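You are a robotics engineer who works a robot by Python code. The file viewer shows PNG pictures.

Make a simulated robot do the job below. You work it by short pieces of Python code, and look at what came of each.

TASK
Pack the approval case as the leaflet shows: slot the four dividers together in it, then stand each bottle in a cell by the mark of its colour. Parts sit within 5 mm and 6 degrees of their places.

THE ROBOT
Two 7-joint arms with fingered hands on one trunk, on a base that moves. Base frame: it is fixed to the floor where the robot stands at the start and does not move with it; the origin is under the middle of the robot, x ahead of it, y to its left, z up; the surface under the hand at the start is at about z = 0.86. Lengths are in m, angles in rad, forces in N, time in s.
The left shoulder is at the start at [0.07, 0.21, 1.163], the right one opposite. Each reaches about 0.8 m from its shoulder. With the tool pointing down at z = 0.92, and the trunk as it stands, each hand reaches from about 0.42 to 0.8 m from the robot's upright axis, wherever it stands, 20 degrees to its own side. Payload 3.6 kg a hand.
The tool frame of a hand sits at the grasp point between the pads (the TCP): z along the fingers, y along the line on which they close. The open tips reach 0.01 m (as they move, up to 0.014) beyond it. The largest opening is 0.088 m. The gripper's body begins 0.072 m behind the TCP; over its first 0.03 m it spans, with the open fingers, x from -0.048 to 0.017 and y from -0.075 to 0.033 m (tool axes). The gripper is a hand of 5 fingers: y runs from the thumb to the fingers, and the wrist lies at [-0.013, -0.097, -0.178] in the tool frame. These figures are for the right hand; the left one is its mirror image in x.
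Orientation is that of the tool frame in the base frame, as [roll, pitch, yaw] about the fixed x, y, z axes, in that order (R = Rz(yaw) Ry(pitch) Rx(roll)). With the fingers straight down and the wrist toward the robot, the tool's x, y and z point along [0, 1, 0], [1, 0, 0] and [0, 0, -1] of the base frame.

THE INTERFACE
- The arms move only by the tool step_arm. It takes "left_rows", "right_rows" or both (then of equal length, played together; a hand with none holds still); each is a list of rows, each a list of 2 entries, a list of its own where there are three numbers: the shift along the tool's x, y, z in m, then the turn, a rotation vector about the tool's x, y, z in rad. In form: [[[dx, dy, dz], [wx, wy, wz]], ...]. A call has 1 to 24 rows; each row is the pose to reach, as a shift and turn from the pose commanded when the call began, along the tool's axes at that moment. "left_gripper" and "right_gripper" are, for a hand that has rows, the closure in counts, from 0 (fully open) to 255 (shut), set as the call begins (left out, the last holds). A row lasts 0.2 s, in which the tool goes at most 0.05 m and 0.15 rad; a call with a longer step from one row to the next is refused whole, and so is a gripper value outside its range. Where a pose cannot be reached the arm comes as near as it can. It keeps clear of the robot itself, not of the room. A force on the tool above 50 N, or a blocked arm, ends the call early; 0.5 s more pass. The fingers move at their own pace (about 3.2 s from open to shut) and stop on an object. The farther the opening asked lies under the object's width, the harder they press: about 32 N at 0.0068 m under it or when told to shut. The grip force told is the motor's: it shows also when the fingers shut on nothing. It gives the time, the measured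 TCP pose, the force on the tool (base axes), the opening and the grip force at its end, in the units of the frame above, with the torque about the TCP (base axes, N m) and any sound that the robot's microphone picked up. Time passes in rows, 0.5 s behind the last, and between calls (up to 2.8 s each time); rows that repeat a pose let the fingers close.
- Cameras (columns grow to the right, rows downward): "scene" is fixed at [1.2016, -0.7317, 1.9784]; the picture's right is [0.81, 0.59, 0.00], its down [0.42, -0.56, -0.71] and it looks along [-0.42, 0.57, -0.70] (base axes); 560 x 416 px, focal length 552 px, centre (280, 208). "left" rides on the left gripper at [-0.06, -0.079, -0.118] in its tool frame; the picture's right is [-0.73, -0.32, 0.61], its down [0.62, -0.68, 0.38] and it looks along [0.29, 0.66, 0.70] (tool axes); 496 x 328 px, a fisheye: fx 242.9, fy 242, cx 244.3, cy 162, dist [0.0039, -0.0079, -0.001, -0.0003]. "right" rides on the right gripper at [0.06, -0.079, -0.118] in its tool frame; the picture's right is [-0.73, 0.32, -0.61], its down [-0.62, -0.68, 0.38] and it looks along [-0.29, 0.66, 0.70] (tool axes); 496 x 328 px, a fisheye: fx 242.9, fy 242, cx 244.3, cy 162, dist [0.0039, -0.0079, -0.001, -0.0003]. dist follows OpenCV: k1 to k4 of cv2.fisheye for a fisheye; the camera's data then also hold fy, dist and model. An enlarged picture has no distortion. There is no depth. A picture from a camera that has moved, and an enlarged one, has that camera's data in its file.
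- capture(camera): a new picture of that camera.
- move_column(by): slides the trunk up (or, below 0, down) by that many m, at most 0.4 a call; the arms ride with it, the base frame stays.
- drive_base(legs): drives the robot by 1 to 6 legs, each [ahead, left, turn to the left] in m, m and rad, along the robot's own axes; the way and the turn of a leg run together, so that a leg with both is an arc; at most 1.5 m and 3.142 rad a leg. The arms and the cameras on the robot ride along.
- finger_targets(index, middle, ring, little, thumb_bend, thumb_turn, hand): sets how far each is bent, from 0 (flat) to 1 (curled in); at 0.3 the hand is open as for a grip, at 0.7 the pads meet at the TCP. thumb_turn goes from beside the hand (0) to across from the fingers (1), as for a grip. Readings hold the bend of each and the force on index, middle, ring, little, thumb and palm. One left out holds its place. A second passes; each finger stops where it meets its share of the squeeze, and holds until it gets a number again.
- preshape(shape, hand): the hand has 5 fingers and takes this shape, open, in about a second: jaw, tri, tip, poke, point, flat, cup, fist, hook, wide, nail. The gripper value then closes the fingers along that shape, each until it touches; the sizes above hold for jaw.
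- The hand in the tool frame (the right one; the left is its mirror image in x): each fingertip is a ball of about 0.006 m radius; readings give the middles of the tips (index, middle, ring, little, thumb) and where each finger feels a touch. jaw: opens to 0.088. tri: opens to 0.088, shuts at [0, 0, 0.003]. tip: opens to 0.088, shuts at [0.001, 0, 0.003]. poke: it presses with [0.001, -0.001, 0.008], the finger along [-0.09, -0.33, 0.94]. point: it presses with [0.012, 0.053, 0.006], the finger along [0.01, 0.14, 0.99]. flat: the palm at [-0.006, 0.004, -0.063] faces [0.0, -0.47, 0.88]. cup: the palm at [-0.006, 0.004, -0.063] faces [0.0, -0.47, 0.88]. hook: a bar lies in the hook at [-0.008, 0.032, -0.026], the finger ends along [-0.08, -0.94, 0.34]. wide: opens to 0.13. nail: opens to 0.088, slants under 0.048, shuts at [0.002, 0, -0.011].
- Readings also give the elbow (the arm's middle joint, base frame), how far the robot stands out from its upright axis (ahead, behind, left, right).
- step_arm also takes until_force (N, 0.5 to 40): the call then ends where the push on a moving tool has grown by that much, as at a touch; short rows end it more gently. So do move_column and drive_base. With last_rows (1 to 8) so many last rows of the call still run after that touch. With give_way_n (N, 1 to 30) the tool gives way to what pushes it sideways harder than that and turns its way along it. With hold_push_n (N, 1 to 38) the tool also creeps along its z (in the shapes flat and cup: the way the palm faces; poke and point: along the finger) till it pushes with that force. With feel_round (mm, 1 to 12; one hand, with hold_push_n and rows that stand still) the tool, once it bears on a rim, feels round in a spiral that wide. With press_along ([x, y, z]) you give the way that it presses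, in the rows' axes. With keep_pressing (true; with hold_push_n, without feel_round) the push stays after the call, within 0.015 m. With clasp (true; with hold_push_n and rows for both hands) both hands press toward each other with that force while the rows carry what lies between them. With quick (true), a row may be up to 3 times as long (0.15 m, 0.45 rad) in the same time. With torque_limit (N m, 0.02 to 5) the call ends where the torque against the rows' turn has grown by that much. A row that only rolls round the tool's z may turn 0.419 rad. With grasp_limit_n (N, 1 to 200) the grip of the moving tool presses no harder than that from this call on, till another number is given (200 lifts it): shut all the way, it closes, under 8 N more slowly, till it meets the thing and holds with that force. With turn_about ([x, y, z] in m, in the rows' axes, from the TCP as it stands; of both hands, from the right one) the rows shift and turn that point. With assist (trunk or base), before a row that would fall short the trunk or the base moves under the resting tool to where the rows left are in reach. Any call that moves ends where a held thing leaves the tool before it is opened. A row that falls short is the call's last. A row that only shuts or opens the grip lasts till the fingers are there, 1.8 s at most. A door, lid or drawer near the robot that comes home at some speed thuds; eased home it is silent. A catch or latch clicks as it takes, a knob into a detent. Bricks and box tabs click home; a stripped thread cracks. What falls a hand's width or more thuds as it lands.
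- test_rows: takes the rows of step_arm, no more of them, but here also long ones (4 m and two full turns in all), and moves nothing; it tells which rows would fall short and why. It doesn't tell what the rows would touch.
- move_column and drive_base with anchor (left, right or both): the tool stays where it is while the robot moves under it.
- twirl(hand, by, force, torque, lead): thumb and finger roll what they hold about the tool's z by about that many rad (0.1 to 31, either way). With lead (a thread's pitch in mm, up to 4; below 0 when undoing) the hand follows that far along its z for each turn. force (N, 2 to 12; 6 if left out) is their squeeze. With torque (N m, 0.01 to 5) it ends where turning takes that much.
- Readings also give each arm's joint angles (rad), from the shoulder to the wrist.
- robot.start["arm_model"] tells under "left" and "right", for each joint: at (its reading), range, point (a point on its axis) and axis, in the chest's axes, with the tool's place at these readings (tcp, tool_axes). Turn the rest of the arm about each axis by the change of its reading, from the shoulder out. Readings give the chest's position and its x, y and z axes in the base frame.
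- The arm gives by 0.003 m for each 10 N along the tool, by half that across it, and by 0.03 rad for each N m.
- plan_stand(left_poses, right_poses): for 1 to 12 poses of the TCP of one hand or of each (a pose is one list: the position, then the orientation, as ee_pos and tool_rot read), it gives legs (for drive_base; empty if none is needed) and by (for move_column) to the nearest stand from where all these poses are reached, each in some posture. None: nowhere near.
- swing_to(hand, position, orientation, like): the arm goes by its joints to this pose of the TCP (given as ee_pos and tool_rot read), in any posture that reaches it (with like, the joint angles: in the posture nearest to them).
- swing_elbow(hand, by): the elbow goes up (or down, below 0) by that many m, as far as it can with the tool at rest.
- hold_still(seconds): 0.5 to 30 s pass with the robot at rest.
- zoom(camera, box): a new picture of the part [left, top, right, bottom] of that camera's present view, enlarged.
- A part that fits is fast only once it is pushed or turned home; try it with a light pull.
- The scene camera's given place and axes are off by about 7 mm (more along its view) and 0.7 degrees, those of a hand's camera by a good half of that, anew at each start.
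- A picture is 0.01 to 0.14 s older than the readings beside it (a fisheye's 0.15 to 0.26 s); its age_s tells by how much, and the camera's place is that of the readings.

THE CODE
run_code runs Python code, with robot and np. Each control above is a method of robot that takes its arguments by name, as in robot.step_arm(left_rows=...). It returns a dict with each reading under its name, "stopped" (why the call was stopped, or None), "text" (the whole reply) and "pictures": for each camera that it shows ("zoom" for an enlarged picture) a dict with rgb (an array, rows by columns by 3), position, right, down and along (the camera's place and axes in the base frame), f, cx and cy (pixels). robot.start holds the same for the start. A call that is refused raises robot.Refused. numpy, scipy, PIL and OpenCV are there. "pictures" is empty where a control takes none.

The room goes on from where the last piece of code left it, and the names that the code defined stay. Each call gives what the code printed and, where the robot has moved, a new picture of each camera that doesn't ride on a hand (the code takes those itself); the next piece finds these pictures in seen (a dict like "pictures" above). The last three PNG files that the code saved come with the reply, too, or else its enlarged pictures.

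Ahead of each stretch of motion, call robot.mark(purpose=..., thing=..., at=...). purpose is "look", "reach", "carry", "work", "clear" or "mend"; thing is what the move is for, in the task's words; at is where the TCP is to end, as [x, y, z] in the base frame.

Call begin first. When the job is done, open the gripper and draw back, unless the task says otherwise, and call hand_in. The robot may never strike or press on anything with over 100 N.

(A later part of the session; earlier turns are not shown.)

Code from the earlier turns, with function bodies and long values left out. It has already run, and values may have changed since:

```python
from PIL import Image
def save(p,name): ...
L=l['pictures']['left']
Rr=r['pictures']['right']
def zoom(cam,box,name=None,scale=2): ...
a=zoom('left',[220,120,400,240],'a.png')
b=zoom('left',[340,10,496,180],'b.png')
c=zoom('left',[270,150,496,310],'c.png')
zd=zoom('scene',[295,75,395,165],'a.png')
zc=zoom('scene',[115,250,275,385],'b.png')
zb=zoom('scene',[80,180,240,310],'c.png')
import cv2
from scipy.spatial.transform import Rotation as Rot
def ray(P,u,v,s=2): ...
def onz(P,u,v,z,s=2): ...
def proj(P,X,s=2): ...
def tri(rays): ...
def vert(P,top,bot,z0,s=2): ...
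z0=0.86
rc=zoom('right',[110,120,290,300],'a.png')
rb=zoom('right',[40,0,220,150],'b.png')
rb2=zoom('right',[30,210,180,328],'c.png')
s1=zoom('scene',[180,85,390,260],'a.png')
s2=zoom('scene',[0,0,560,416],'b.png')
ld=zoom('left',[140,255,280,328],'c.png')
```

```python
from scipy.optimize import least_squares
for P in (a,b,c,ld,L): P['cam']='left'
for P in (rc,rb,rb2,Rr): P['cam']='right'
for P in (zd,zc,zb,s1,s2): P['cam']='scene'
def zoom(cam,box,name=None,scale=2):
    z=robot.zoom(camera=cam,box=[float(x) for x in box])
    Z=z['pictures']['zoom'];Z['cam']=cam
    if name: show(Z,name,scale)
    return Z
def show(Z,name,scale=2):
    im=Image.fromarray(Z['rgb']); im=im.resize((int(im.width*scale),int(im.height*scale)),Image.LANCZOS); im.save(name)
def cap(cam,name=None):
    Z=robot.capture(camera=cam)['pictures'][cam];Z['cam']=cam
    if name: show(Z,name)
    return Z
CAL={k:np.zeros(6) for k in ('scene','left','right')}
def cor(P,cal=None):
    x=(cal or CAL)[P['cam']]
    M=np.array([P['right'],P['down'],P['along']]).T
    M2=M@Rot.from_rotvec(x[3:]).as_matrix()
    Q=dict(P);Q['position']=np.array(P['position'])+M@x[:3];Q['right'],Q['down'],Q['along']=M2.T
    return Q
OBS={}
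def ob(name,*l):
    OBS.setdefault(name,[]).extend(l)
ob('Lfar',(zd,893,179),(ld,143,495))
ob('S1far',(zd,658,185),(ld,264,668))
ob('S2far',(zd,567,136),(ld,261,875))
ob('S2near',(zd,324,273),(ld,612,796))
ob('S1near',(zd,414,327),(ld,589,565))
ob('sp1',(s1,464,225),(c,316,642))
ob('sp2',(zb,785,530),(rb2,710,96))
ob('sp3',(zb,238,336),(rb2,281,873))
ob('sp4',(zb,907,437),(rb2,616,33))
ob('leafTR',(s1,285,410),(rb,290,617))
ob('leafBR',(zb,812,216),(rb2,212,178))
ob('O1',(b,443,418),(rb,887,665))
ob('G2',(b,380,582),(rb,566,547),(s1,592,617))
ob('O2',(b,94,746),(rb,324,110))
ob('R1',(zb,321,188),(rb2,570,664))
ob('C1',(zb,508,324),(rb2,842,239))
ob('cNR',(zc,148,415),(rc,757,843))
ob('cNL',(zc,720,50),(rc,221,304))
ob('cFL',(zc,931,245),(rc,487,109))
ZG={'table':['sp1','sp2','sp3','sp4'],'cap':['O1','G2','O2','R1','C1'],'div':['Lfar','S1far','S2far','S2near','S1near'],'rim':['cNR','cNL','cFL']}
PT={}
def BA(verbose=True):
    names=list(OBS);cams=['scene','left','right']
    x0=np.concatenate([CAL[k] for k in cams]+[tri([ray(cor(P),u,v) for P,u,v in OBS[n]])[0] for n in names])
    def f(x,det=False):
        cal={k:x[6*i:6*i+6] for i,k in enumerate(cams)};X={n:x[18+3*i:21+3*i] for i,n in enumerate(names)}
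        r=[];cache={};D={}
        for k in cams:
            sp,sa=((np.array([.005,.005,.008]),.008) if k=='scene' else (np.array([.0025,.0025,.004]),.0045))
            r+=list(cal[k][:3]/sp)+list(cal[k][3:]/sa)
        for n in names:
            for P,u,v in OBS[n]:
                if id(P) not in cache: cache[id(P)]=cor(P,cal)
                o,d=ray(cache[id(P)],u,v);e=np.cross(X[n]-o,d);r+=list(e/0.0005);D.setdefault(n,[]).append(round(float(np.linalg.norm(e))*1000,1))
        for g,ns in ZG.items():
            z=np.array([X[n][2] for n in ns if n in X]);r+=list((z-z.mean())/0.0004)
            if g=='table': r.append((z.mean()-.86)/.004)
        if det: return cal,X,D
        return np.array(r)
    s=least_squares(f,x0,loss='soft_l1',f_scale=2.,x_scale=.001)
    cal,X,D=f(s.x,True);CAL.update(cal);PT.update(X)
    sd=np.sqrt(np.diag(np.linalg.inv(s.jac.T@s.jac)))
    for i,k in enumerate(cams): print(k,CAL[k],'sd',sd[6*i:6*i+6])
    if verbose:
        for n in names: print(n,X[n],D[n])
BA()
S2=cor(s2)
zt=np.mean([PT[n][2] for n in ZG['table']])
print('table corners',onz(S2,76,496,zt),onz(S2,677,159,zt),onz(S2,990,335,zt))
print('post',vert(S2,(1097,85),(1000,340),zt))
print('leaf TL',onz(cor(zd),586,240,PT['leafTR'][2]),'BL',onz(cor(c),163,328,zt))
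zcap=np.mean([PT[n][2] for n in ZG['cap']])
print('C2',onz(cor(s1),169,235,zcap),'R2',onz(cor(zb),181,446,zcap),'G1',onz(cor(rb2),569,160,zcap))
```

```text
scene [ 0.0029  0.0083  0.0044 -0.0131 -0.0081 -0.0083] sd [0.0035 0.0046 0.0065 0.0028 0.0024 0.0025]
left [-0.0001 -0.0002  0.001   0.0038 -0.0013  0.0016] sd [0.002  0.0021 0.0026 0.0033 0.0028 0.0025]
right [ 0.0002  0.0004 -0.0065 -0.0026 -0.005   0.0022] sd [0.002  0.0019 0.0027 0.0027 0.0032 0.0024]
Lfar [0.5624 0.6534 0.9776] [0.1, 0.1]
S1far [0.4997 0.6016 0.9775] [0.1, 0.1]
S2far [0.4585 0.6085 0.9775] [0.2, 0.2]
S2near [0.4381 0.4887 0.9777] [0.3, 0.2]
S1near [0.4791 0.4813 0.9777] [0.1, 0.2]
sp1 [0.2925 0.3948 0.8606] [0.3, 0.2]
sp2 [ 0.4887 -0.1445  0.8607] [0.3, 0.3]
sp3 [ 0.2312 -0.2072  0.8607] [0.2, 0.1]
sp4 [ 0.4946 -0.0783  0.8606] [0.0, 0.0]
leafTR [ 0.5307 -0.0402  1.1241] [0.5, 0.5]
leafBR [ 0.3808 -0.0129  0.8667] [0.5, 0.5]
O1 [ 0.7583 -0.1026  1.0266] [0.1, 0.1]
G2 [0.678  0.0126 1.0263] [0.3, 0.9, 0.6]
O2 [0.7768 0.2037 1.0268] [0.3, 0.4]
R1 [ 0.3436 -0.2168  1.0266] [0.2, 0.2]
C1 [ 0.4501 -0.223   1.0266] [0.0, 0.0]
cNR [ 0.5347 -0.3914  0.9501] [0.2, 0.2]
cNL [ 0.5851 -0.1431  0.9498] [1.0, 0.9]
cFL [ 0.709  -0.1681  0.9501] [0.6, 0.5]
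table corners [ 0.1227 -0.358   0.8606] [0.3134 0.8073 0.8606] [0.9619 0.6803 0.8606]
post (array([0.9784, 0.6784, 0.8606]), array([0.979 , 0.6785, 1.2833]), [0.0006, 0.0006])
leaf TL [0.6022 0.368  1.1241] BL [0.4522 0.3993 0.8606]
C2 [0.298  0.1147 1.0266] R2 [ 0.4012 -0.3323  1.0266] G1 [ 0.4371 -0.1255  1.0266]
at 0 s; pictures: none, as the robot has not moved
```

```python
AM=robot.start['arm_model']
def fk(h,q,pts=False):
    m=AM[h];R=np.eye(3);t=np.zeros(3);P=[];Ax=[]
    for i in range(7):
        p=np.array(m['point'][i]);a_=np.array(m['axis'][i]);a_=a_/np.linalg.norm(a_)
        P.append(R@p+t);Ax.append(R@a_)
        Ri=cv2.Rodrigues(a_*(q[i]-m['at'][i]))[0]
        t=R@(p-Ri@p)+t;R=R@Ri
    p=R@np.array(m['tcp'])+t;T=R@np.array(m['tool_axes']).T
    return (p,T,np.array(P),np.array(Ax)) if pts else (p,T)
def Rz(a): return Rot.from_rotvec([0,0,a]).as_matrix()
R0=np.array([[0,1,0],[1,0,0],[0,0,-1.]]).T
def ori(yaw,ty=0,tx=0):
    return Rz(np.radians(yaw))@R0@Rot.from_rotvec([0,np.radians(ty),0]).as_matrix()@Rot.from_rotvec([np.radians(tx),0,0]).as_matrix()
def rpy(R): return [float(x) for x in Rot.from_matrix(R).as_euler('xyz')]
def pose(p,R): return [float(x) for x in p]+rpy(R)
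S2=cor(s2)
print('leg FR',onz(S2,238,800,0),'leg BL',onz(S2,859,645,0),'other table leg',onz(S2,938,650,0))
print('crossbar',vert(S2,(232,755),(238,800),0))
for z in (1.2,1.25,1.3): print('chest top',z,onz(S2,147,181,z),onz(S2,300,88,z),onz(S2,64,132,z),onz(S2,222,57,z))
print(robot.plan_stand(left_poses=[pose([.64,-.197,.962],ori(-11.5)),pose([.64,-.197,1.08],ori(-11.5))],right_poses=[pose([.61,-.34,.962],ori(78.5)),pose([.61,-.34,1.09],ori(78.5))]))
print(robot.plan_stand(left_poses=[pose([.556,.616,.965],ori(-9.7))],right_poses=[pose([.41,.555,.965],ori(-9.7))]))
print(robot.plan_stand(right_poses=[pose([.777,.204,1.015],ori(20)),pose([.777,.204,1.2],ori(20))]))
print(robot.plan_stand(left_poses=[pose([.556,.616,.965],ori(-9.7)),pose([.41,.555,.965],ori(-9.7)),pose([.64,-.197,.962],ori(-11.5)),pose([.61,-.34,.962],ori(-101.5)),pose([.635,-.22,.962],ori(-101.5))]))
sr=zoom('scene',[0,0,200,240],'a.png')
sl=zoom('scene',[0,230,200,416],'b.png')
x=zoom('right',[0,268,120,328],'c.png')
```

```text
leg FR [ 0.1576 -0.342   0.    ] leg BL [0.9313 0.6662 0.    ] other table leg [1.0677 0.754  0.    ]
crossbar (array([ 0.1576, -0.342 ,  0.    ]), array([ 0.1615, -0.3319,  0.1516]), [0.0108, 0.0108])
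chest top 1.2 [ 0.0872 -0.1039  1.2   ] [0.0692 0.1724 1.2   ] [-0.0939 -0.0961  1.2   ] [-0.087   0.1669  1.2   ]
chest top 1.25 [ 0.1599 -0.1447  1.25  ] [0.143  0.1136 1.25  ] [-0.0095 -0.1374  1.25  ] [-0.003   0.1085  1.25  ]
chest top 1.3 [ 0.2325 -0.1855  1.3   ] [0.2169 0.0548 1.3   ] [ 0.075  -0.1787  1.3   ] [0.081 0.05  1.3  ]
{'stopped': None, 'text': 'legs: [[0.15, 0.0, 0.0], [0.0, 0.0, -0.262]]\nby: 0.1', 'legs': [[0.15, 0.0, 0.0], [0.0, 0.0, -0.262]], 'by': 0.1, 'pictures': {}}
{'stopped': None, 'text': 'legs: [[0.0, 0.375, 0.0]]\nby: 0.0', 'legs': [[0.0, 0.375, 0.0]], 'by': 0.0, 'pictures': {}}
{'stopped': None, 'text': 'legs: [[0.15, 0.15, 0.0], [0.0, 0.0, 0.262]]\nby: 0.1', 'legs': [[0.15, 0.15, 0.0], [0.0, 0.0, 0.262]], 'by': 0.1, 'pictures': {}}
{'stopped': None, 'text': 'legs: [[0.15, 0.0, 0.0], [0.0, 0.0, -0.524]]\nby: 0.0', 'legs': [[0.15, 0.0, 0.0], [0.0, 0.0, -0.524]], 'by': 0.0, 'pictures': {}}
at 0 s; pictures: scene, a.png, b.png, c.png
```

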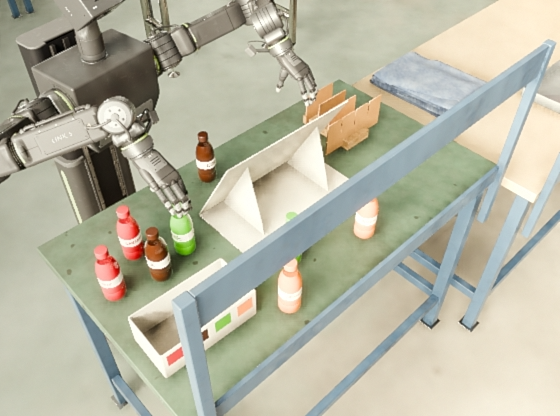

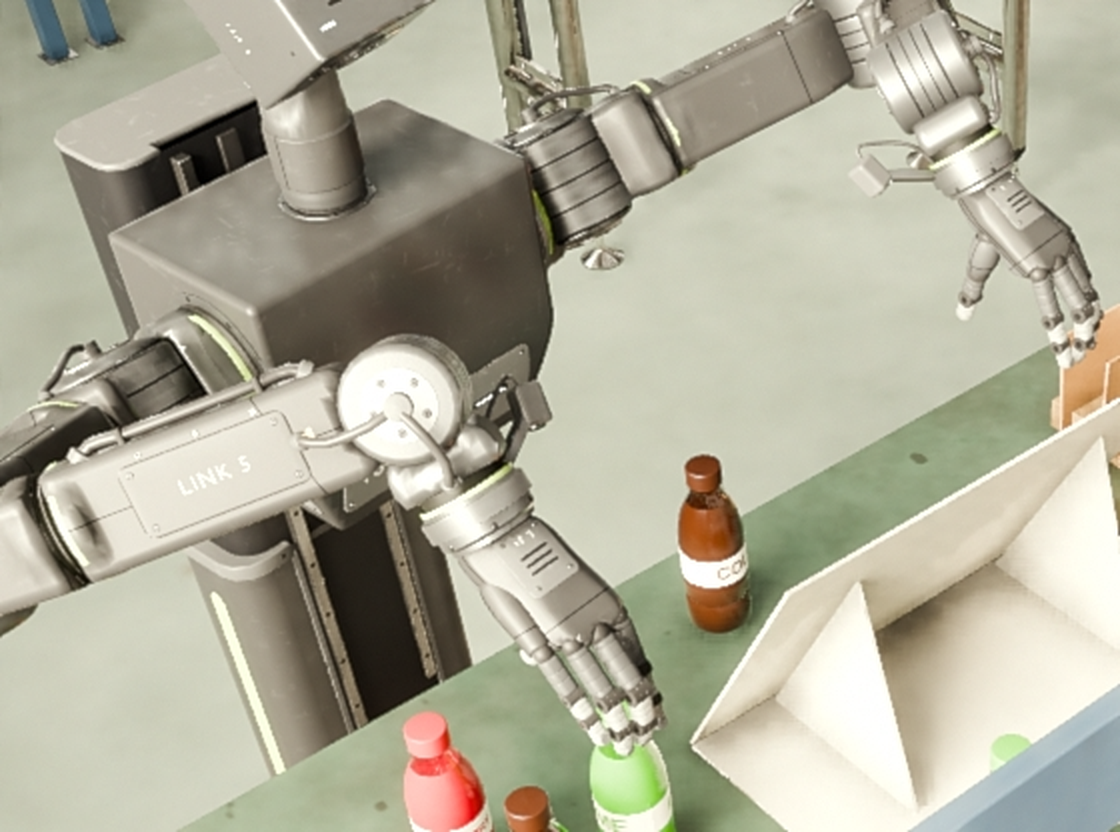

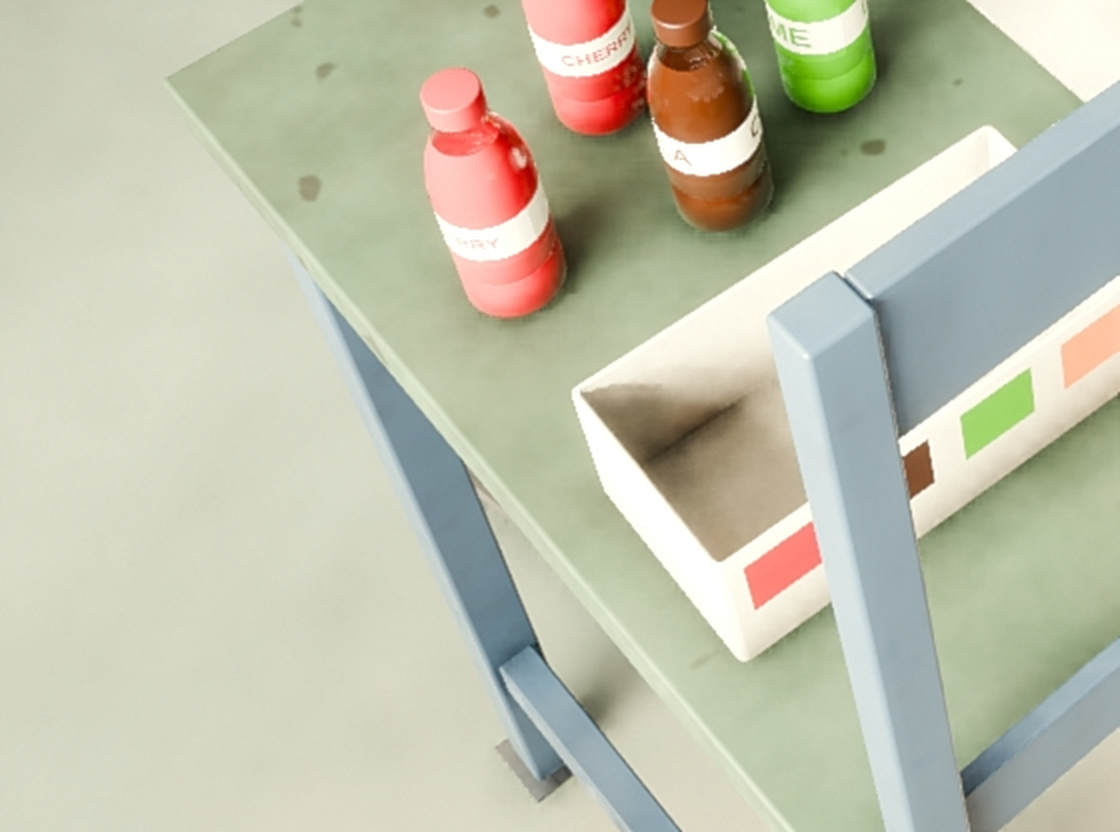

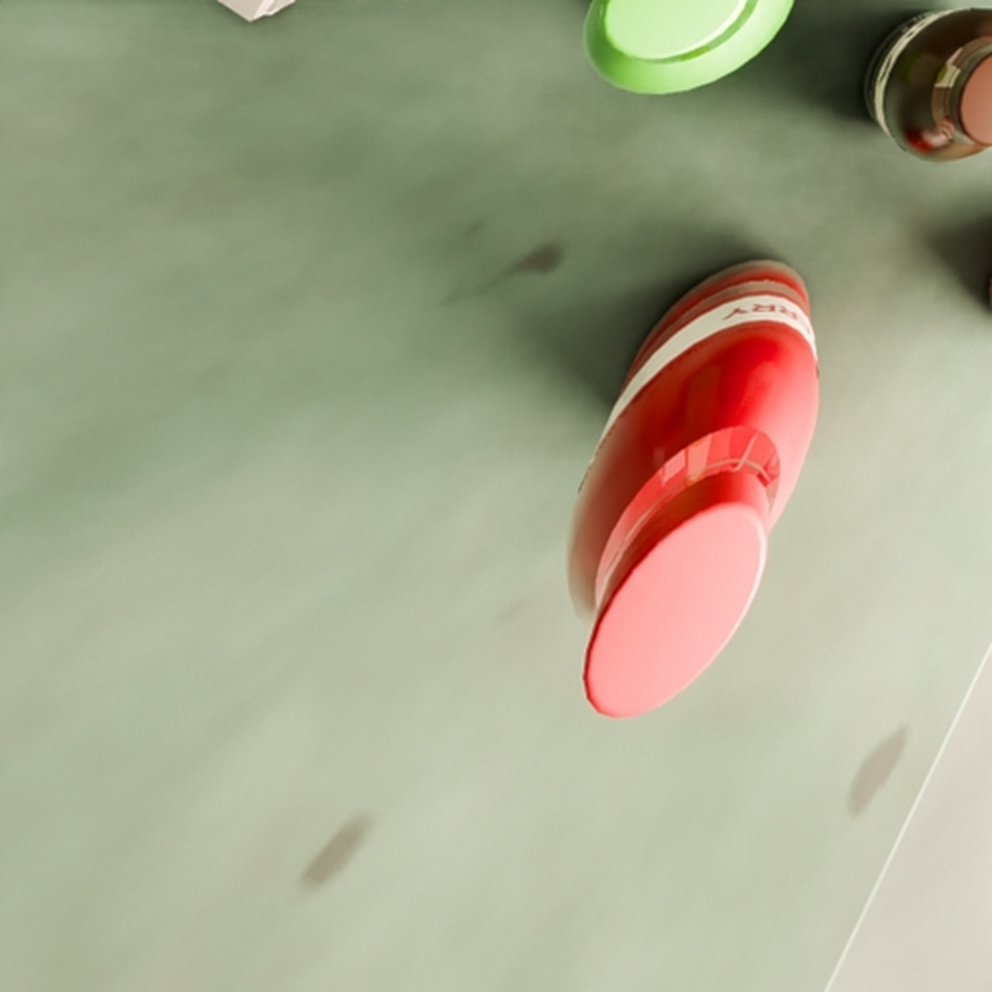

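```python
print(robot.test_rows(left_rows=[[[0.3,0.05,0],[0,0,0]],[[0.3,0.05,0.17],[0,0,0]]]))
print(robot.test_rows(left_rows=[[[-0.5,0.15,0.17],[0,0,0]]]))
for p in ([.65,-.6,.96],[.8,-.45,.96],[.9,0.2,.96],[.95,-.1,1.05]):
    print(p,robot.plan_stand(left_poses=[pose(p,ori(-10))])['text'].replace('\n',' '), '|',robot.plan_stand(right_poses=[pose(p,ori(-10))])['text'].replace('\n',' '))
SR=cor(sr)
def ony(P,u,v,y):
    o,d=ray(P,u,v);return o+d*(y-o[1])/d[1]
def onx(P,u,v,x):
    o,d=ray(P,u,v);return o+d*(x-o[0])/d[0]
print('rail mid',ony(SR,(355+432)/2,(715+665)/2,0), 'chest bottom plate mid',ony(SR,(345+530)/2,(512+385)/2,0),'top front mid',ony(SR,(252+527)/2,(312+158)/2,0))
print('col side',onx(SR,470,660,-.05),onx(SR,340,735,-.05))
for h in ('left','right'):
    p,T,P,Ax=fk(h,AM[h]['at'],True);print(P,np.linalg.norm(P[3]-P[1]),np.linalg.norm(P[5]-P[3]),T.T@(P[5]-p))
```

```text
{'stopped': None, 'text': 'every row is in reach\nleft fingertips at the last pose, as now bent (base frame): [[0.585, 0.579, 0.97], [0.586, 0.593, 0.969], [0.586, 0.607, 0.972], [0.584, 0.62, 0.988], [0.486, 0.584, 0.971]]', 'every row is in reach': '', 'left fingertips at the last pose, as now bent (base frame)': [[0.585, 0.579, 0.97], [0.586, 0.593, 0.969], [0.586, 0.607, 0.972], [0.584, 0.62, 0.988], [0.486, 0.584, 0.971]], 'pictures': {}}
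{'stopped': None, 'text': 'left hand would fall short: row 1 (row 1: joint 2 at its end (1 is at the shoulder); short by 0.042 m and 0.0 rad; no clear posture reaches the last pose from here; it does with the base 0.071 m ahead and -0.071 to the left; it does with the tool turned by [-0.367, -0.367, 0.0] rad about the base axes; with assist the robot looks for a place from which the rows are in reach)\nleft fingertips at the last pose, as now bent (base frame): [[0.685, -0.221, 0.97], [0.686, -0.207, 0.969], [0.686, -0.193, 0.972], [0.684, -0.18, 0.988], [0.586, -0.216, 0.971]]', 'left hand would fall short': 'row 1 (row 1: joint 2 at its end (1 is at the shoulder); short by 0.042 m and 0.0 rad; no clear posture reaches the last pose from here; it does with the base 0.071 m ahead and -0.071 to the left; it does with the tool turned by [-0.367, -0.367, 0.0] rad about the base axes; with assist the robot looks for a place from which the rows are in reach)', 'left fingertips at the last pose, as now bent (base frame)': [[0.685, -0.221, 0.97], [0.686, -0.207, 0.969], [0.686, -0.193, 0.972], [0.684, -0.18, 0.988], [0.586, -0.216, 0.971]], 'pictures': {}}
[0.65, -0.6, 0.96] legs: [[0.075, -0.675, 0.0]] by: 0.0 | legs: [[0.15, 0.0, 0.0], [0.0, 0.0, 0.262]] by: 0.0
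[0.8, -0.45, 0.96] legs: [[0.225, -0.675, 0.0]] by: 0.0 | legs: [[0.15, 0.0, 0.0], [0.0, 0.0, 0.262]] by: 0.0
[0.9, 0.2, 0.96] legs: [[0.225, 0.15, 0.0], [0.0, 0.0, -0.262]] by: 0.1 | legs: [[0.225, 0.375, 0.0], [0.0, 0.0, 0.262]] by: 0.0
[0.95, -0.1, 1.05] legs: [[0.75, -0.75, 0.0]] by: 0.0 | legs: [[0.15, 0.15, 0.0], [0.0, 0.0, 0.524]] by: 0.1
rail mid [-0.0574  0.      0.6565] chest bottom plate mid [0.1147 0.     1.0296] top front mid [0.1202 0.     1.2261]
col side [-0.05    0.0881  0.6347] [-0.05   -0.0727  0.6571]
[[0.0671 0.142  0.0004]
 [0.0671 0.21   0.0004]
 [0.0943 0.2963 0.017 ]
 [0.1825 0.4877 0.0674]
 [0.2597 0.4401 0.1033]
 [0.3842 0.2964 0.1587]
 [0.4175 0.2964 0.1149]] 0.30809649462465494 0.29259916267822783 [ 0.0126 -0.0969 -0.1778]
[[ 0.0671 -0.1427  0.0003]
 [ 0.0671 -0.2106  0.0003]
 [ 0.113  -0.2846  0.0301]
 [ 0.2413 -0.4401  0.1096]
 [ 0.3134 -0.3832  0.1425]
 [ 0.4241 -0.2253  0.1873]
 [ 0.4574 -0.2253  0.1435]] 0.3081596664068807 0.2925613952660193 [-0.0126 -0.0969 -0.1778]
at 0 s; pictures: scene
```

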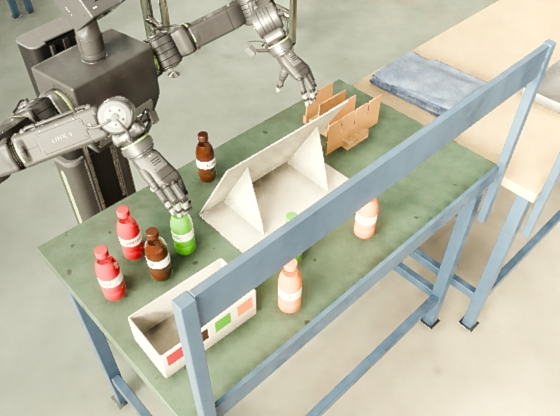

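```python
for h in ('left','right'):
    p,T,P,Ax=fk(h,np.zeros(7),True);print(h);print(np.c_[P,Ax]);print(p);print(T)
```

```text
left
[[ 0.0671  0.142   0.0004  0.     -1.     -0.0003]
 [ 0.0671  0.21    0.0004  1.      0.0001  0.0025]
 [ 0.0673  0.21   -0.0916 -0.0025 -0.0003  1.    ]
 [ 0.097   0.21   -0.3062 -0.     -1.     -0.0004]
 [ 0.0682  0.2101 -0.3994 -0.0027 -0.0003  1.    ]
 [ 0.0688  0.2102 -0.5974 -0.     -1.     -0.0004]
 [ 0.069   0.2102 -0.6525 -0.0028 -0.0004  1.    ]]
[ 0.0397  0.1977 -0.7978]
[[ 0.      0.8003 -0.5996]
 [ 1.      0.0002  0.0003]
 [ 0.0004 -0.5996 -0.8003]]
right
[[ 0.0671 -0.1427  0.0003  0.     -1.     -0.0003]
 [ 0.0671 -0.2106  0.0003 -1.     -0.0001 -0.0025]
 [ 0.0672 -0.2106 -0.0918  0.0024  0.0002 -1.    ]
 [ 0.0969 -0.2106 -0.3064  0.0001 -1.     -0.0003]
 [ 0.0681 -0.2105 -0.3996  0.0024  0.0003 -1.    ]
 [ 0.0686 -0.2105 -0.5976  0.     -1.     -0.0003]
 [ 0.0687 -0.2105 -0.6526  0.0024  0.0003 -1.    ]]
[ 0.0395 -0.1978 -0.798 ]
[[ 0.0001  0.8    -0.6   ]
 [ 1.      0.0001  0.0003]
 [ 0.0003 -0.6    -0.8   ]]
at 0 s; pictures: none, as the robot has not moved
```

```python
T0=np.array([[0,.8,-.6],[1,0,0],[0,-.6,-.8]])
UE=np.array([.029,0,-.3067]);FW=np.array([-.029,0,-.2912])
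RNG=np.array(AM['left']['range'])
def Ry(a): return np.array([[np.cos(a),0,np.sin(a)],[0,1,0],[-np.sin(a),0,np.cos(a)]])
_q4=np.linspace(.2,2.513,500);_d=np.array([np.linalg.norm(UE+Ry(-q)@FW) for q in _q4])
PHI=np.radians(np.arange(-40,181,4.))
def ikall(h,p,R,st):
    # st=(x,y,heading deg,chest z); mirrored to the left arm
    B=Rz(np.radians(st[2]));o=np.array([st[0],st[1],st[3]])
    pl=B.T@(np.array(p)-o);Rl=B.T@R;M=np.eye(3)
    if h=='right':
        M=np.diag([1,-1,1.]);pl=M@pl;Rl=M@Rl@np.diag([-1,1,1.])
    S=np.array([.0671,.21,0]);W=pl+Rl@np.array([.0126,-.0969,-.1778]);d=np.linalg.norm(W-S)
    if d>_d[0] or d<_d[-1]: return None
    q4=np.interp(d,_d[::-1],_q4[::-1]);w0=UE+Ry(-q4)@FW;n0=w0/np.linalg.norm(w0);e0=UE-n0*(UE@n0);e0/=np.linalg.norm(e0);F0=np.array([n0,e0,np.cross(n0,e0)]).T
    n=(W-S)/d;dn=np.array([0,0,-1.])-n*(-n[2]);dn/=np.linalg.norm(dn);sd=np.cross(n,dn)
    e=np.cos(PHI)[:,None]*dn+np.sin(PHI)[:,None]*sd
    F=np.stack([np.tile(n,(len(PHI),1)),e,np.cross(n,e)],2);R3=F@F0.T
    a_=Rot.from_matrix(R3).as_euler('YXZ');q=np.zeros((len(PHI),7));q[:,0]=-a_[:,0];q[:,1]=a_[:,1];q[:,2]=a_[:,2];q[:,3]=q4
    Rw=np.transpose(R3@Ry(-q4),(0,2,1))@Rl@T0.T
    w=Rot.from_matrix(Rw).as_euler('ZYZ');q[:,4]=w[:,0];q[:,5]=-w[:,1];q[:,6]=w[:,2]
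    mg=np.minimum(q-RNG[:,0],RNG[:,1]-q)
    E=(R3@UE+S)@M@B.T+o
    return dict(q=q,mg=mg.min(1),E=E,W=B@M@W+o,S=B@M@S+o,d=d)
r_=ikall('left',[.488,.2853,1.1403],ori(0),(0.003,0,0,1.1625));i=np.argmin(np.linalg.norm(r_['E']-[0.1839,0.4888,1.2309],axis=1));print(r_['q'][i],r_['E'][i],np.degrees(PHI[i]),np.degrees(PHI[r_['mg']>-.01]))
r_=ikall('right',[.5271,-.2111,1.17],ori(0),(0.003,0,0,1.1625));i=np.argmin(np.linalg.norm(r_['E']-[0.2452,-0.4445,1.2708],axis=1));print(r_['q'][i],r_['E'][i],np.degrees(PHI[i]),np.degrees(PHI[r_['mg']>-.01]))
LT=np.linspace([.531,-.040,1.124],[.602,.368,1.124],22);LB=np.linspace([.381,-.013,.865],[.452,.399,.865],22)
LEAF=np.concatenate([LT*(1-t)+LB*t for t in np.linspace(0,1,16)])
def segd(A,B,X):
    d=B-A;t=np.clip((X-A)@d/(d@d),0,1);return np.linalg.norm(X-A-t[:,None]*d,axis=1).min()
def rep(name,h,p,R,st):
    r=ikall(h,p,R,st)
    if r is None: print(f'{name:12s} out of reach');return
    ok=np.where(r['mg']>0.02)[0]
    if not len(ok):
        i=r['mg'].argmax();print(f'{name:12s} d={r["d"]:.2f} NO; best',np.round(r['q'][i],2));return
    cl=[min(segd(r['S'],r['E'][i],LEAF),segd(r['E'][i],r['W'],LEAF)) for i in ok]
    m=ok[len(ok)//2]
    print(f'{name:12s} d={r["d"]:.2f} phi {np.degrees(PHI[ok[0]]):.0f}..{np.degrees(PHI[ok[-1]]):.0f} Ez {r["E"][ok[0],2]:.2f}..{r["E"][ok[-1],2]:.2f} clr {cl[0]:.3f},{cl[len(ok)//2]:.3f},{cl[-1]:.3f} qlow',np.round(r['q'][ok[0]],2))
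CC=np.array([.622,-.28]);cy=-11.5
def cs(u,v,z):
    a_=np.radians(cy);return np.array([CC[0]+u*np.cos(a_)-v*np.sin(a_),CC[1]+u*np.sin(a_)+v*np.cos(a_),z])
POS=[('Lrack','left',[.545,.555,.965],ori(-9.7)),('Lrack up','left',[.545,.555,1.25],ori(-9.7)),('S3rack','left',[.407,.556,.965],ori(-9.7)),('S3 up','left',[.407,.556,1.1],ori(-9.7)),
('over','left',[.7,.2,1.25],ori(-30)),('Lcase up','left',cs(0,.022,1.25),ori(cy)),('Lcase1','left',cs(0,.022,1.07),ori(cy)),('Lcase','left',cs(0,.022,.96),ori(cy)),
('s1','left',cs(0,.0625,.96),ori(cy-90)),('s1up','left',cs(0,.0625,1.09),ori(cy-90)),('s3','left',cs(0,-.0625,.96),ori(cy-90)),('s3up','left',cs(0,-.0625,1.09),ori(cy-90)),
('hold','right',cs(0,-.085,.96),ori(cy)),('O2 L','left',[.777,.204,1.015],ori(-10)),('O2 Lup','left',[.777,.204,1.2],ori(-10)),('G2 R','right',[.678,.013,1.015],ori(70)),('O1 R','right',[.758,-.103,1.015],ori(20)),('R1','right',[.344,-.217,1.015],ori(0)),('R1up','right',[.344,-.217,1.2],ori(0)),('C2 R','right',[.298,.115,1.015],ori(70))]
for st in [(.12,0.02,-20,1.37),(.15,0.0,-10,1.37),(.08,0.02,-30,1.37)]:
    print(st)
    for n,h,p,R in POS: rep(n,h,p,R,st)
```

```text
[ 2.211   1.2084 -1.793   2.0198  1.4706 -1.3687  0.8218] [0.1823 0.4867 1.2381] 88.0 [ 88.  92.  96. 100. 104. 108.]
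[ 2.1143  0.929  -1.6582  1.8551  1.4655 -1.4273  0.9363] [ 0.2484 -0.4384  1.2673] 92.0 [ 96. 100. 104. 108. 112. 116. 120. 124. 128.]
(0.12, 0.02, -20, 1.37)
Lrack        d=0.49 phi 28..180 Ez 1.12..1.40 clr 0.234,0.251,0.251 qlow [-0.28  0.48  1.2   1.42  0.96 -1.37 -0.96]
Lrack up     d=0.44 NO; best [-1.19  0.91  1.68  1.69  1.62 -1.4  -0.38]
S3rack       d=0.46 phi 44..84 Ez 1.13..1.23 clr 0.326,0.329,0.329 qlow [-0.61  0.26  1.37  1.61  1.21 -1.37 -1.07]
S3 up        d=0.41 phi 60..68 Ez 1.21..1.24 clr 0.391,0.391,0.391 qlow [-0.97  0.38  1.47  1.85  1.5  -1.37 -0.75]
over         d=0.38 phi 68..92 Ez 1.31..1.41 clr 0.254,0.282,0.300 qlow [ 0.63  1.3  -0.3   1.98  1.3  -1.37  0.32]
Lcase up     d=0.51 phi 112..168 Ez 1.46..1.56 clr 0.322,0.348,0.356 qlow [ 1.89 -0.01 -1.81  1.32  1.29 -1.36  1.53]
Lcase1       d=0.52 phi 84..152 Ez 1.29..1.44 clr 0.150,0.195,0.216 qlow [ 1.32 -0.01 -1.63  1.24  0.7  -1.38  1.53]
Lcase        d=0.56 phi 0..140 Ez 1.15..1.33 clr 0.100,0.072,0.136 qlow [ 0.57 -0.38 -0.53  0.97 -0.47 -1.19  0.86]
s1           d=0.57 phi -24..128 Ez 1.17..1.30 clr 0.033,0.054,0.114 qlow [ 0.72 -0.37  0.15  0.83  0.24 -1.37 -1.35]
s1up         d=0.53 phi 36..132 Ez 1.21..1.41 clr 0.095,0.172,0.209 qlow [ 0.94  0.07 -0.74  1.16  1.08 -1.38 -0.73]
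s3           out of reach
s3up         d=0.60 phi 28..132 Ez 1.29..1.34 clr 0.165,0.179,0.200 qlow [ 1.19 -0.38 -0.66  0.42  0.98 -1.17 -0.92]
hold         d=0.49 phi -36..136 Ez 1.12..1.36 clr 0.239,0.317,0.317 qlow [ 0.48 -0.38  0.53  1.46 -0.18 -1.17 -0.64]
O2 L         d=0.47 phi -40..128 Ez 1.14..1.39 clr 0.044,0.053,0.122 qlow [ 0.68 -0.2   0.93  1.56 -0.22 -1.35 -0.76]
O2 Lup       d=0.43 phi 64..112 Ez 1.28..1.45 clr 0.199,0.249,0.273 qlow [ 0.8   1.1  -0.53  1.74  0.95 -1.38  0.55]
G2 R         d=0.59 phi 16..128 Ez 1.22..1.32 clr 0.108,0.128,0.137 qlow [ 0.91 -0.37 -0.6   0.64  0.8  -1.21 -1.02]
O1 R         d=0.59 phi 0..140 Ez 1.22..1.32 clr 0.146,0.170,0.176 qlow [ 0.94 -0.36 -0.26  0.58  0.19 -0.94 -0.32]
R1           out of reach
R1up         out of reach
C2 R         d=0.33 phi 32..116 Ez 1.09..1.37 clr 0.251,0.232,0.242 qlow [ 0.47  0.11 -1.6   2.18  0.35 -1.38  0.24]
(0.15, 0.0, -10, 1.37)
Lrack        d=0.49 phi 28..176 Ez 1.12..1.40 clr 0.235,0.251,0.251 qlow [-0.18  0.52  1.    1.42  0.96 -1.36 -0.95]
Lrack up     d=0.44 phi 180..180 Ez 1.60..1.60 clr 0.399,0.399,0.399 qlow [ 2.93  0.59  1.93  1.69 -2.26 -0.83 -1.88]
S3rack       d=0.46 phi 44..88 Ez 1.13..1.25 clr 0.326,0.329,0.329 qlow [-0.56  0.36  1.21  1.62  1.21 -1.37 -1.06]
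S3 up        d=0.40 phi 60..72 Ez 1.21..1.25 clr 0.391,0.391,0.391 qlow [-0.92  0.53  1.35  1.86  1.5  -1.36 -0.74]
over         d=0.38 phi 68..108 Ez 1.31..1.47 clr 0.254,0.295,0.306 qlow [ 1.    1.17 -0.68  1.97  1.3  -1.37  0.32]
Lcase up     d=0.51 phi 112..156 Ez 1.46..1.54 clr 0.322,0.346,0.354 qlow [ 1.89 -0.18 -1.76  1.3   1.29 -1.36  1.52]
Lcase1       d=0.52 phi 84..132 Ez 1.29..1.40 clr 0.151,0.182,0.205 qlow [ 1.31 -0.18 -1.67  1.23  0.7  -1.38  1.53]
Lcase        d=0.56 phi 20..116 Ez 1.16..1.29 clr 0.083,0.070,0.114 qlow [ 0.63 -0.36 -0.95  0.95 -0.22 -1.24  1.03]
s1           d=0.57 phi -8..128 Ez 1.17..1.30 clr 0.032,0.062,0.112 qlow [ 0.68 -0.38 -0.24  0.8   0.48 -1.33 -1.25]
s1up         d=0.53 phi 36..132 Ez 1.21..1.41 clr 0.097,0.172,0.208 qlow [ 0.95 -0.08 -0.84  1.15  1.08 -1.38 -0.74]
s3           out of reach
s3up         d=0.60 NO; best [ 1.36 -0.49 -1.6   0.35  1.95 -0.98 -0.93]
hold         d=0.42 phi -32..132 Ez 1.10..1.37 clr 0.218,0.317,0.317 qlow [ 0.31 -0.35  0.62  1.76 -0.09 -1.28 -0.65]
O2 L         d=0.47 phi -40..132 Ez 1.14..1.39 clr 0.045,0.057,0.123 qlow [ 0.65 -0.3   0.78  1.55 -0.22 -1.34 -0.75]
O2 Lup       d=0.43 phi 64..120 Ez 1.28..1.48 clr 0.199,0.255,0.274 qlow [ 0.99  0.96 -0.75  1.73  0.95 -1.38  0.55]
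G2 R         d=0.53 phi 12..132 Ez 1.15..1.37 clr 0.100,0.141,0.149 qlow [ 0.65 -0.16 -0.53  1.2   0.67 -1.38 -0.8 ]
O1 R         d=0.53 phi -20..140 Ez 1.15..1.38 clr 0.114,0.182,0.190 qlow [ 0.6  -0.38  0.03  1.19 -0.08 -1.22 -0.43]
R1           out of reach
R1up         out of reach
C2 R         d=0.31 phi 44..108 Ez 1.12..1.34 clr 0.218,0.191,0.209 qlow [ 0.65  0.1  -1.81  2.24  0.24 -1.39  0.67]
(0.08, 0.02, -30, 1.37)
Lrack        d=0.52 phi 24..96 Ez 1.13..1.27 clr 0.230,0.250,0.251 qlow [-0.31  0.51  1.43  1.26  0.93 -1.38 -1.04]
Lrack up     d=0.47 NO; best [-1.2   0.82  1.77  1.55  1.58 -1.45 -0.46]
S3rack       d=0.48 phi 44..84 Ez 1.14..1.24 clr 0.325,0.329,0.329 qlow [-0.64  0.25  1.51  1.49  1.23 -1.36 -1.1 ]
S3 up        d=0.43 phi 60..68 Ez 1.22..1.25 clr 0.391,0.391,0.391 qlow [-1.01  0.32  1.57  1.73  1.52 -1.36 -0.79]
over         d=0.39 phi 68..180 Ez 1.32..1.62 clr 0.260,0.306,0.306 qlow [-0.2   1.36  0.56  1.9   1.34 -1.34  0.22]
Lcase up     d=0.49 phi 108..156 Ez 1.45..1.55 clr 0.318,0.346,0.356 qlow [ 1.87  0.25 -1.82  1.4   1.24 -1.39  1.52]
Lcase1       d=0.51 phi 84..144 Ez 1.29..1.43 clr 0.150,0.193,0.215 qlow [ 1.31  0.25 -1.57  1.33  0.69 -1.38  1.53]
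Lcase        d=0.54 phi -16..140 Ez 1.14..1.34 clr 0.124,0.064,0.142 qlow [ 0.53 -0.37 -0.11  1.08 -0.63 -1.14  0.66]
s1           d=0.57 phi -8..128 Ez 1.16..1.31 clr 0.025,0.058,0.114 qlow [ 0.72 -0.11  0.06  0.88  0.48 -1.39 -1.27]
s1up         d=0.53 phi 40..132 Ez 1.21..1.41 clr 0.097,0.177,0.209 qlow [ 0.92  0.3  -0.66  1.21  1.15 -1.38 -0.74]
s3           out of reach
s3up         d=0.59 phi -16..132 Ez 1.25..1.36 clr 0.155,0.158,0.213 qlow [ 1.06 -0.34  0.13  0.64  0.28 -1.39 -1.06]
hold         d=0.55 phi -32..140 Ez 1.16..1.33 clr 0.282,0.317,0.317 qlow [ 0.66 -0.38  0.34  1.   -0.23 -1.   -0.47]
O2 L         d=0.48 phi -40..124 Ez 1.15..1.37 clr 0.047,0.056,0.120 qlow [ 0.73 -0.02  1.1   1.49 -0.2  -1.34 -0.8 ]
O2 Lup       d=0.45 phi 60..96 Ez 1.27..1.40 clr 0.196,0.236,0.260 qlow [ 0.43  1.18 -0.07  1.66  0.94 -1.39  0.44]
G2 R         out of reach
O1 R         out of reach
R1           d=0.28 phi 36..124 Ez 1.10..1.39 clr 0.342,0.342,0.342 qlow [ 0.08  0.58 -0.73  2.37  0.23 -1.39  0.45]
R1up         out of reach
C2 R         d=0.37 phi 28..112 Ez 1.09..1.35 clr 0.260,0.255,0.259 qlow [ 0.43 -0.02 -1.5   2.01  0.49 -1.37 -0.03]
at 0 s; pictures: none, as the robot has not moved
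```

```python
POS=[('Lcase up','left',cs(0,.045,1.2),ori(cy)),('Lcase1','left',cs(0,.045,1.07),ori(cy)),('Lcase','left',cs(0,.045,.96),ori(cy)),
('s1','right',cs(0,.0625,.96),ori(cy+90)),('s1up','right',cs(0,.0625,1.09),ori(cy+90)),('s3','right',cs(0,-.0625,.96),ori(cy+90)),('s3up','right',cs(0,-.0625,1.09),ori(cy+90)),('s3up2','right',cs(0,-.0625,1.15),ori(cy+90)),
('s3 t','right',cs(0,-.0625,.96),ori(cy+90,-15)),('s3up t','right',cs(0,-.0625,1.09),ori(cy+90,-15)),
('G2 R','right',[.678,.013,1.015],ori(70)),('G2 Rup','right',[.678,.013,1.16],ori(70)),('O1 R','right',[.758,-.103,1.015],ori(20)),('O1 up','right',[.758,-.103,1.16],ori(20))]
for st in [(.15,0.0,-25,1.36),(.15,0.0,-15,1.36),(.15,0.0,-15,1.32)]:
    print(st)
    for n,h,p,R in POS: rep(n,h,p,R,st)
POS=[('Lrack','left',[.549,.577,.965],ori(-9.7)),('Lrack up','left',[.549,.577,1.1],ori(-9.7)),('Lrack up2','left',[.549,.6,1.26],ori(-9.7)),('S3rack','right',[.407,.556,.965],ori(-9.7)),('S3 up','right',[.407,.556,1.03],ori(-9.7)),('S1rack','right',[.489,.541,.965],ori(-9.7)),('S1 up','right',[.489,.541,1.03],ori(-9.7)),('S1 up2','right',[.489,.541,1.1],ori(-9.7))]
for st in [(.1,0.38,0,1.36),(.1,0.33,15,1.36),(.1,0.42,-10,1.36),(.15,0.2,35,1.36),(.17,0.12,45,1.36)]:
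    print(st)
    for n,h,p,R in POS: rep(n,h,p,R,st)
```

```text
d=0.49 phi 56..128 Ez 1.22..1.41 clr 0.414,0.415,0.415 qlow [ 0.94  0.56 -0.84  1.41  1.52 -1.35 -1.31]
G2 R         d=0.58 phi 32..124 Ez 1.21..1.32 clr 0.115,0.133,0.141 qlow [ 0.92 -0.37 -0.93  0.76  1.   -1.16 -0.86]
G2 Rup       d=0.55 phi 40..136 Ez 1.26..1.43 clr 0.207,0.242,0.251 qlow [ 1.14 -0.32 -0.92  1.    1.12 -1.39 -0.6 ]
O1 R         d=0.58 phi 12..144 Ez 1.20..1.34 clr 0.150,0.178,0.182 qlow [ 0.87 -0.37 -0.55  0.74  0.3  -1.01 -0.17]
O1 up        d=0.55 phi 16..156 Ez 1.24..1.45 clr 0.214,0.271,0.277 qlow [ 1.03 -0.37 -0.53  0.99  0.35 -1.37 -0.07]
(0.15, 0.0, -15, 1.36)
Lcase up     d=0.47 phi 108..168 Ez 1.43..1.55 clr 0.278,0.301,0.302 qlow [ 1.81  0.01 -1.78  1.52  1.17 -1.38  1.64]
Lcase1       d=0.49 phi 92..156 Ez 1.31..1.46 clr 0.156,0.191,0.205 qlow [ 1.42  0.01 -1.75  1.45  0.78 -1.39  1.65]
Lcase        d=0.52 phi -4..140 Ez 1.11..1.35 clr 0.086,0.047,0.128 qlow [ 0.4  -0.37 -0.58  1.22 -0.49 -1.27  0.75]
s1           d=0.53 phi 44..128 Ez 1.15..1.33 clr 0.288,0.293,0.293 qlow [ 0.71  0.36 -0.73  1.2   1.28 -1.36 -1.22]
s1up         d=0.49 phi 60..128 Ez 1.23..1.42 clr 0.326,0.326,0.326 qlow [ 1.    0.55 -0.96  1.45  1.56 -1.37 -0.93]
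s3           d=0.54 phi 56..128 Ez 1.18..1.32 clr 0.393,0.403,0.403 qlow [ 0.75  0.57 -0.75  1.09  1.5  -1.39 -1.46]
s3up         d=0.50 phi 72..128 Ez 1.26..1.41 clr 0.429,0.430,0.430 qlow [ 1.08  0.8  -1.07  1.36  1.81 -1.38 -1.21]
s3up2        d=0.49 phi 80..128 Ez 1.31..1.45 clr 0.453,0.453,0.453 qlow [ 1.32  0.86 -1.29  1.4   1.98 -1.36 -1.16]
s3 t         d=0.50 phi 40..128 Ez 1.13..1.33 clr 0.384,0.390,0.390 qlow [ 0.47  0.52 -0.37  1.36  1.23 -1.35 -1.55]
s3up t       d=0.46 phi 56..128 Ez 1.20..1.43 clr 0.415,0.415,0.415 qlow [ 0.73  0.78 -0.61  1.6   1.5  -1.36 -1.25]
G2 R         d=0.54 phi 8..132 Ez 1.15..1.36 clr 0.097,0.138,0.148 qlow [ 0.69 -0.28 -0.53  1.09  0.62 -1.39 -0.86]
G2 Rup       d=0.52 phi 48..136 Ez 1.25..1.46 clr 0.213,0.248,0.252 qlow [ 1.13 -0.03 -0.98  1.27  1.19 -1.36 -0.42]
O1 R         d=0.54 phi -12..144 Ez 1.15..1.37 clr 0.125,0.183,0.189 qlow [ 0.67 -0.37 -0.13  1.08  0.   -1.19 -0.34]
O1 up        d=0.52 phi 40..152 Ez 1.23..1.48 clr 0.238,0.277,0.278 qlow [ 1.07  0.03 -0.8   1.27  0.65 -1.39  0.22]
(0.15, 0.0, -15, 1.32)
Lcase up     d=0.48 phi 112..172 Ez 1.42..1.53 clr 0.274,0.299,0.302 qlow [ 1.92  0.01 -1.79  1.5   1.28 -1.38  1.6 ]
Lcase1       d=0.48 phi 100..160 Ez 1.31..1.45 clr 0.158,0.192,0.204 qlow [ 1.57  0.   -1.8   1.49  0.93 -1.37  1.69]
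Lcase        d=0.51 phi 76..148 Ez 1.19..1.35 clr 0.043,0.093,0.131 qlow [ 1.13 -0.01 -1.61  1.32  0.5  -1.38  1.54]
s1           d=0.51 phi 48..128 Ez 1.13..1.32 clr 0.291,0.293,0.293 qlow [ 0.77  0.42 -0.78  1.3   1.35 -1.38 -1.11]
s1up         d=0.48 phi 64..128 Ez 1.21..1.40 clr 0.326,0.326,0.326 qlow [ 1.11  0.58 -1.03  1.49  1.65 -1.38 -0.87]
s3           d=0.53 phi 64..128 Ez 1.17..1.31 clr 0.400,0.404,0.404 qlow [ 0.85  0.67 -0.89  1.2   1.63 -1.36 -1.36]
s3up         d=0.50 phi 76..128 Ez 1.25..1.40 clr 0.429,0.430,0.430 qlow [ 1.21  0.84 -1.18  1.39  1.9  -1.38 -1.17]
s3up2        d=0.49 phi 84..128 Ez 1.31..1.43 clr 0.453,0.453,0.453 qlow [ 1.49  0.88 -1.41  1.41  2.08 -1.37 -1.14]
s3 t         d=0.49 phi 44..128 Ez 1.11..1.32 clr 0.388,0.390,0.390 qlow [ 0.52  0.59 -0.42  1.46  1.29 -1.38 -1.45]
s3up t       d=0.45 phi 60..128 Ez 1.19..1.41 clr 0.415,0.415,0.415 qlow [ 0.85  0.84 -0.7   1.63  1.59 -1.36 -1.18]
G2 R         d=0.53 phi 24..136 Ez 1.13..1.35 clr 0.106,0.140,0.148 qlow [ 0.81 -0.17 -0.73  1.17  0.84 -1.38 -0.68]
G2 Rup       d=0.52 phi 52..160 Ez 1.23..1.47 clr 0.211,0.247,0.252 qlow [ 1.24 -0.03 -1.    1.27  1.28 -1.39 -0.37]
O1 R         d=0.53 phi -8..144 Ez 1.12..1.36 clr 0.122,0.183,0.189 qlow [ 0.7  -0.35 -0.19  1.16  0.04 -1.3  -0.28]
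O1 up        d=0.52 phi 52..152 Ez 1.23..1.46 clr 0.247,0.277,0.278 qlow [ 1.24  0.1  -0.95  1.27  0.83 -1.37  0.32]
(0.1, 0.38, 0, 1.36)
Lrack        d=0.36 phi -24..128 Ez 1.07..1.36 clr 0.267,0.268,0.268 qlow [ 0.   -0.35  0.3   2.04  0.   -1.38 -0.58]
Lrack up     d=0.30 phi 68..120 Ez 1.22..1.44 clr 0.319,0.319,0.319 qlow [ 0.6   1.   -0.77  2.29  0.68 -1.38  0.85]
Lrack up2    d=0.30 phi 84..112 Ez 1.38..1.50 clr 0.433,0.433,0.433 qlow [ 1.65  1.22 -1.37  2.29  1.27 -1.36  0.92]
S3rack       d=0.47 NO; best [-0.2  -0.47 -0.96  1.55 -0.99 -1.46  1.  ]
S3 up        d=0.44 NO; best [ 1.64 -0.51 -2.1   1.68  1.13 -1.49  2.49]
S1rack       d=0.49 phi 108..108 Ez 1.30..1.30 clr 0.215,0.215,0.215 qlow [ 1.4  -0.36 -2.16  1.44  0.89 -1.39  2.26]
S1 up        d=0.46 NO; best [ 1.62 -0.36 -2.11  1.58  1.06 -1.4   2.29]
S1 up2       d=0.44 phi 124..128 Ez 1.43..1.44 clr 0.297,0.302,0.302 qlow [ 1.86 -0.35 -2.03  1.67  1.26 -1.37  2.27]
(0.1, 0.33, 15, 1.36)
Lrack        d=0.41 phi -24..132 Ez 1.08..1.37 clr 0.265,0.268,0.268 qlow [ 0.14 -0.34  0.17  1.83  0.02 -1.38 -0.66]
Lrack up     d=0.36 phi 56..132 Ez 1.19..1.47 clr 0.319,0.319,0.319 qlow [ 0.71  0.7  -0.79  2.05  0.72 -1.39  0.53]
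Lrack up2    d=0.36 phi 76..128 Ez 1.35..1.55 clr 0.433,0.433,0.433 qlow [ 1.44  0.9  -1.16  2.04  1.24 -1.38  0.67]
S3rack       d=0.48 NO; best [ 1.48 -0.45 -2.25  1.5   1.12 -1.45  2.58]
S3 up        d=0.45 NO; best [ 1.72 -0.45 -2.17  1.63  1.29 -1.43  2.6 ]
S1rack       d=0.49 phi 116..128 Ez 1.32..1.34 clr 0.210,0.222,0.228 qlow [ 1.48 -0.28 -2.23  1.45  1.03 -1.38  2.41]
S1 up        d=0.46 phi 124..136 Ez 1.38..1.41 clr 0.251,0.262,0.267 qlow [ 1.71 -0.28 -2.19  1.58  1.21 -1.36  2.43]
S1 up2       d=0.44 phi 128..144 Ez 1.44..1.48 clr 0.296,0.305,0.311 qlow [ 1.9  -0.24 -2.11  1.67  1.35 -1.38  2.38]
(0.1, 0.42, -10, 1.36)
Lrack        d=0.33 phi -24..124 Ez 1.07..1.35 clr 0.268,0.268,0.268 qlow [-0.08 -0.37  0.37  2.16 -0.02 -1.36 -0.51]
Lrack up     d=0.27 phi 76..112 Ez 1.25..1.41 clr 0.319,0.319,0.319 qlow [ 0.52  1.17 -0.76  2.42  0.63 -1.38  1.09]
Lrack up2    d=0.27 phi 88..100 Ez 1.40..1.45 clr 0.433,0.433,0.433 qlow [ 2.03  1.37 -1.74  2.42  1.28 -1.38  1.09]
S3rack       d=0.46 NO; best [-0.25 -0.42 -1.03  1.61 -0.94 -1.41  0.88]
S3 up        d=0.43 NO; best [ 1.6  -0.51 -2.08  1.75  1.02 -1.51  2.41]
S1rack       d=0.48 NO; best [ 1.35 -0.38 -2.14  1.47  0.79 -1.38  2.16]
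S1 up        d=0.46 NO; best [ 1.58 -0.39 -2.07  1.6   0.97 -1.39  2.19]
S1 up2       d=0.44 phi 120..120 Ez 1.42..1.42 clr 0.298,0.298,0.298 qlow [ 1.82 -0.37 -1.98  1.69  1.17 -1.37  2.18]
(0.15, 0.2, 35, 1.36)
Lrack        d=0.47 phi -8..136 Ez 1.08..1.37 clr 0.260,0.268,0.268 qlow [ 0.34 -0.14 -0.02  1.53  0.3  -1.39 -0.73]
Lrack up     d=0.43 phi 44..136 Ez 1.17..1.47 clr 0.319,0.319,0.319 qlow [ 0.75  0.46 -0.68  1.75  0.86 -1.38 -0.  ]
Lrack up2    d=0.44 phi 68..136 Ez 1.32..1.55 clr 0.433,0.433,0.433 qlow [ 1.38  0.67 -1.05  1.7   1.35 -1.35  0.18]
S3rack       d=0.54 NO; best [ 1.41 -0.5  -2.24  1.11  1.3  -1.49  2.54]
S3 up        d=0.52 NO; best [ 1.65 -0.49 -2.19  1.26  1.47 -1.5   2.56]
S1rack       d=0.53 phi 124..128 Ez 1.32..1.33 clr 0.206,0.212,0.212 qlow [ 1.5  -0.36 -2.31  1.18  1.32 -1.36  2.48]
S1 up        d=0.51 phi 132..136 Ez 1.38..1.39 clr 0.248,0.254,0.254 qlow [ 1.72 -0.35 -2.29  1.33  1.48 -1.35  2.48]
S1 up2       d=0.49 phi 136..144 Ez 1.44..1.46 clr 0.293,0.297,0.301 qlow [ 1.92 -0.32 -2.22  1.43  1.61 -1.38  2.44]
(0.17, 0.12, 45, 1.36)
Lrack        d=0.53 phi -32..136 Ez 1.14..1.34 clr 0.240,0.268,0.268 qlow [ 0.61 -0.37  0.36  1.18  0.07 -1.39 -1.14]
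Lrack up     d=0.49 phi 36..140 Ez 1.18..1.45 clr 0.319,0.319,0.319 qlow [ 0.84  0.28 -0.61  1.43  0.91 -1.39 -0.34]
Lrack up2    d=0.50 phi 60..140 Ez 1.32..1.52 clr 0.433,0.433,0.433 qlow [ 1.37  0.45 -0.97  1.35  1.37 -1.39 -0.17]
S3rack       d=0.59 NO; best [ 1.23 -0.55 -2.1   0.64  1.17 -1.55  2.32]
S3 up        d=0.56 NO; best [ 1.55 -0.53 -2.23  0.89  1.52 -1.53  2.41]
S1rack       d=0.57 NO; best [ 1.41 -0.39 -2.32  0.84  1.41 -1.38  2.34]
S1 up        d=0.55 NO; best [ 1.64 -0.37 -2.32  1.04  1.57 -1.4   2.38]
S1 up2       d=0.53 NO; best [ 1.89 -0.39 -2.36  1.15  1.8  -1.36  2.34]
at 0 s; pictures: none, as the robot has not moved
```

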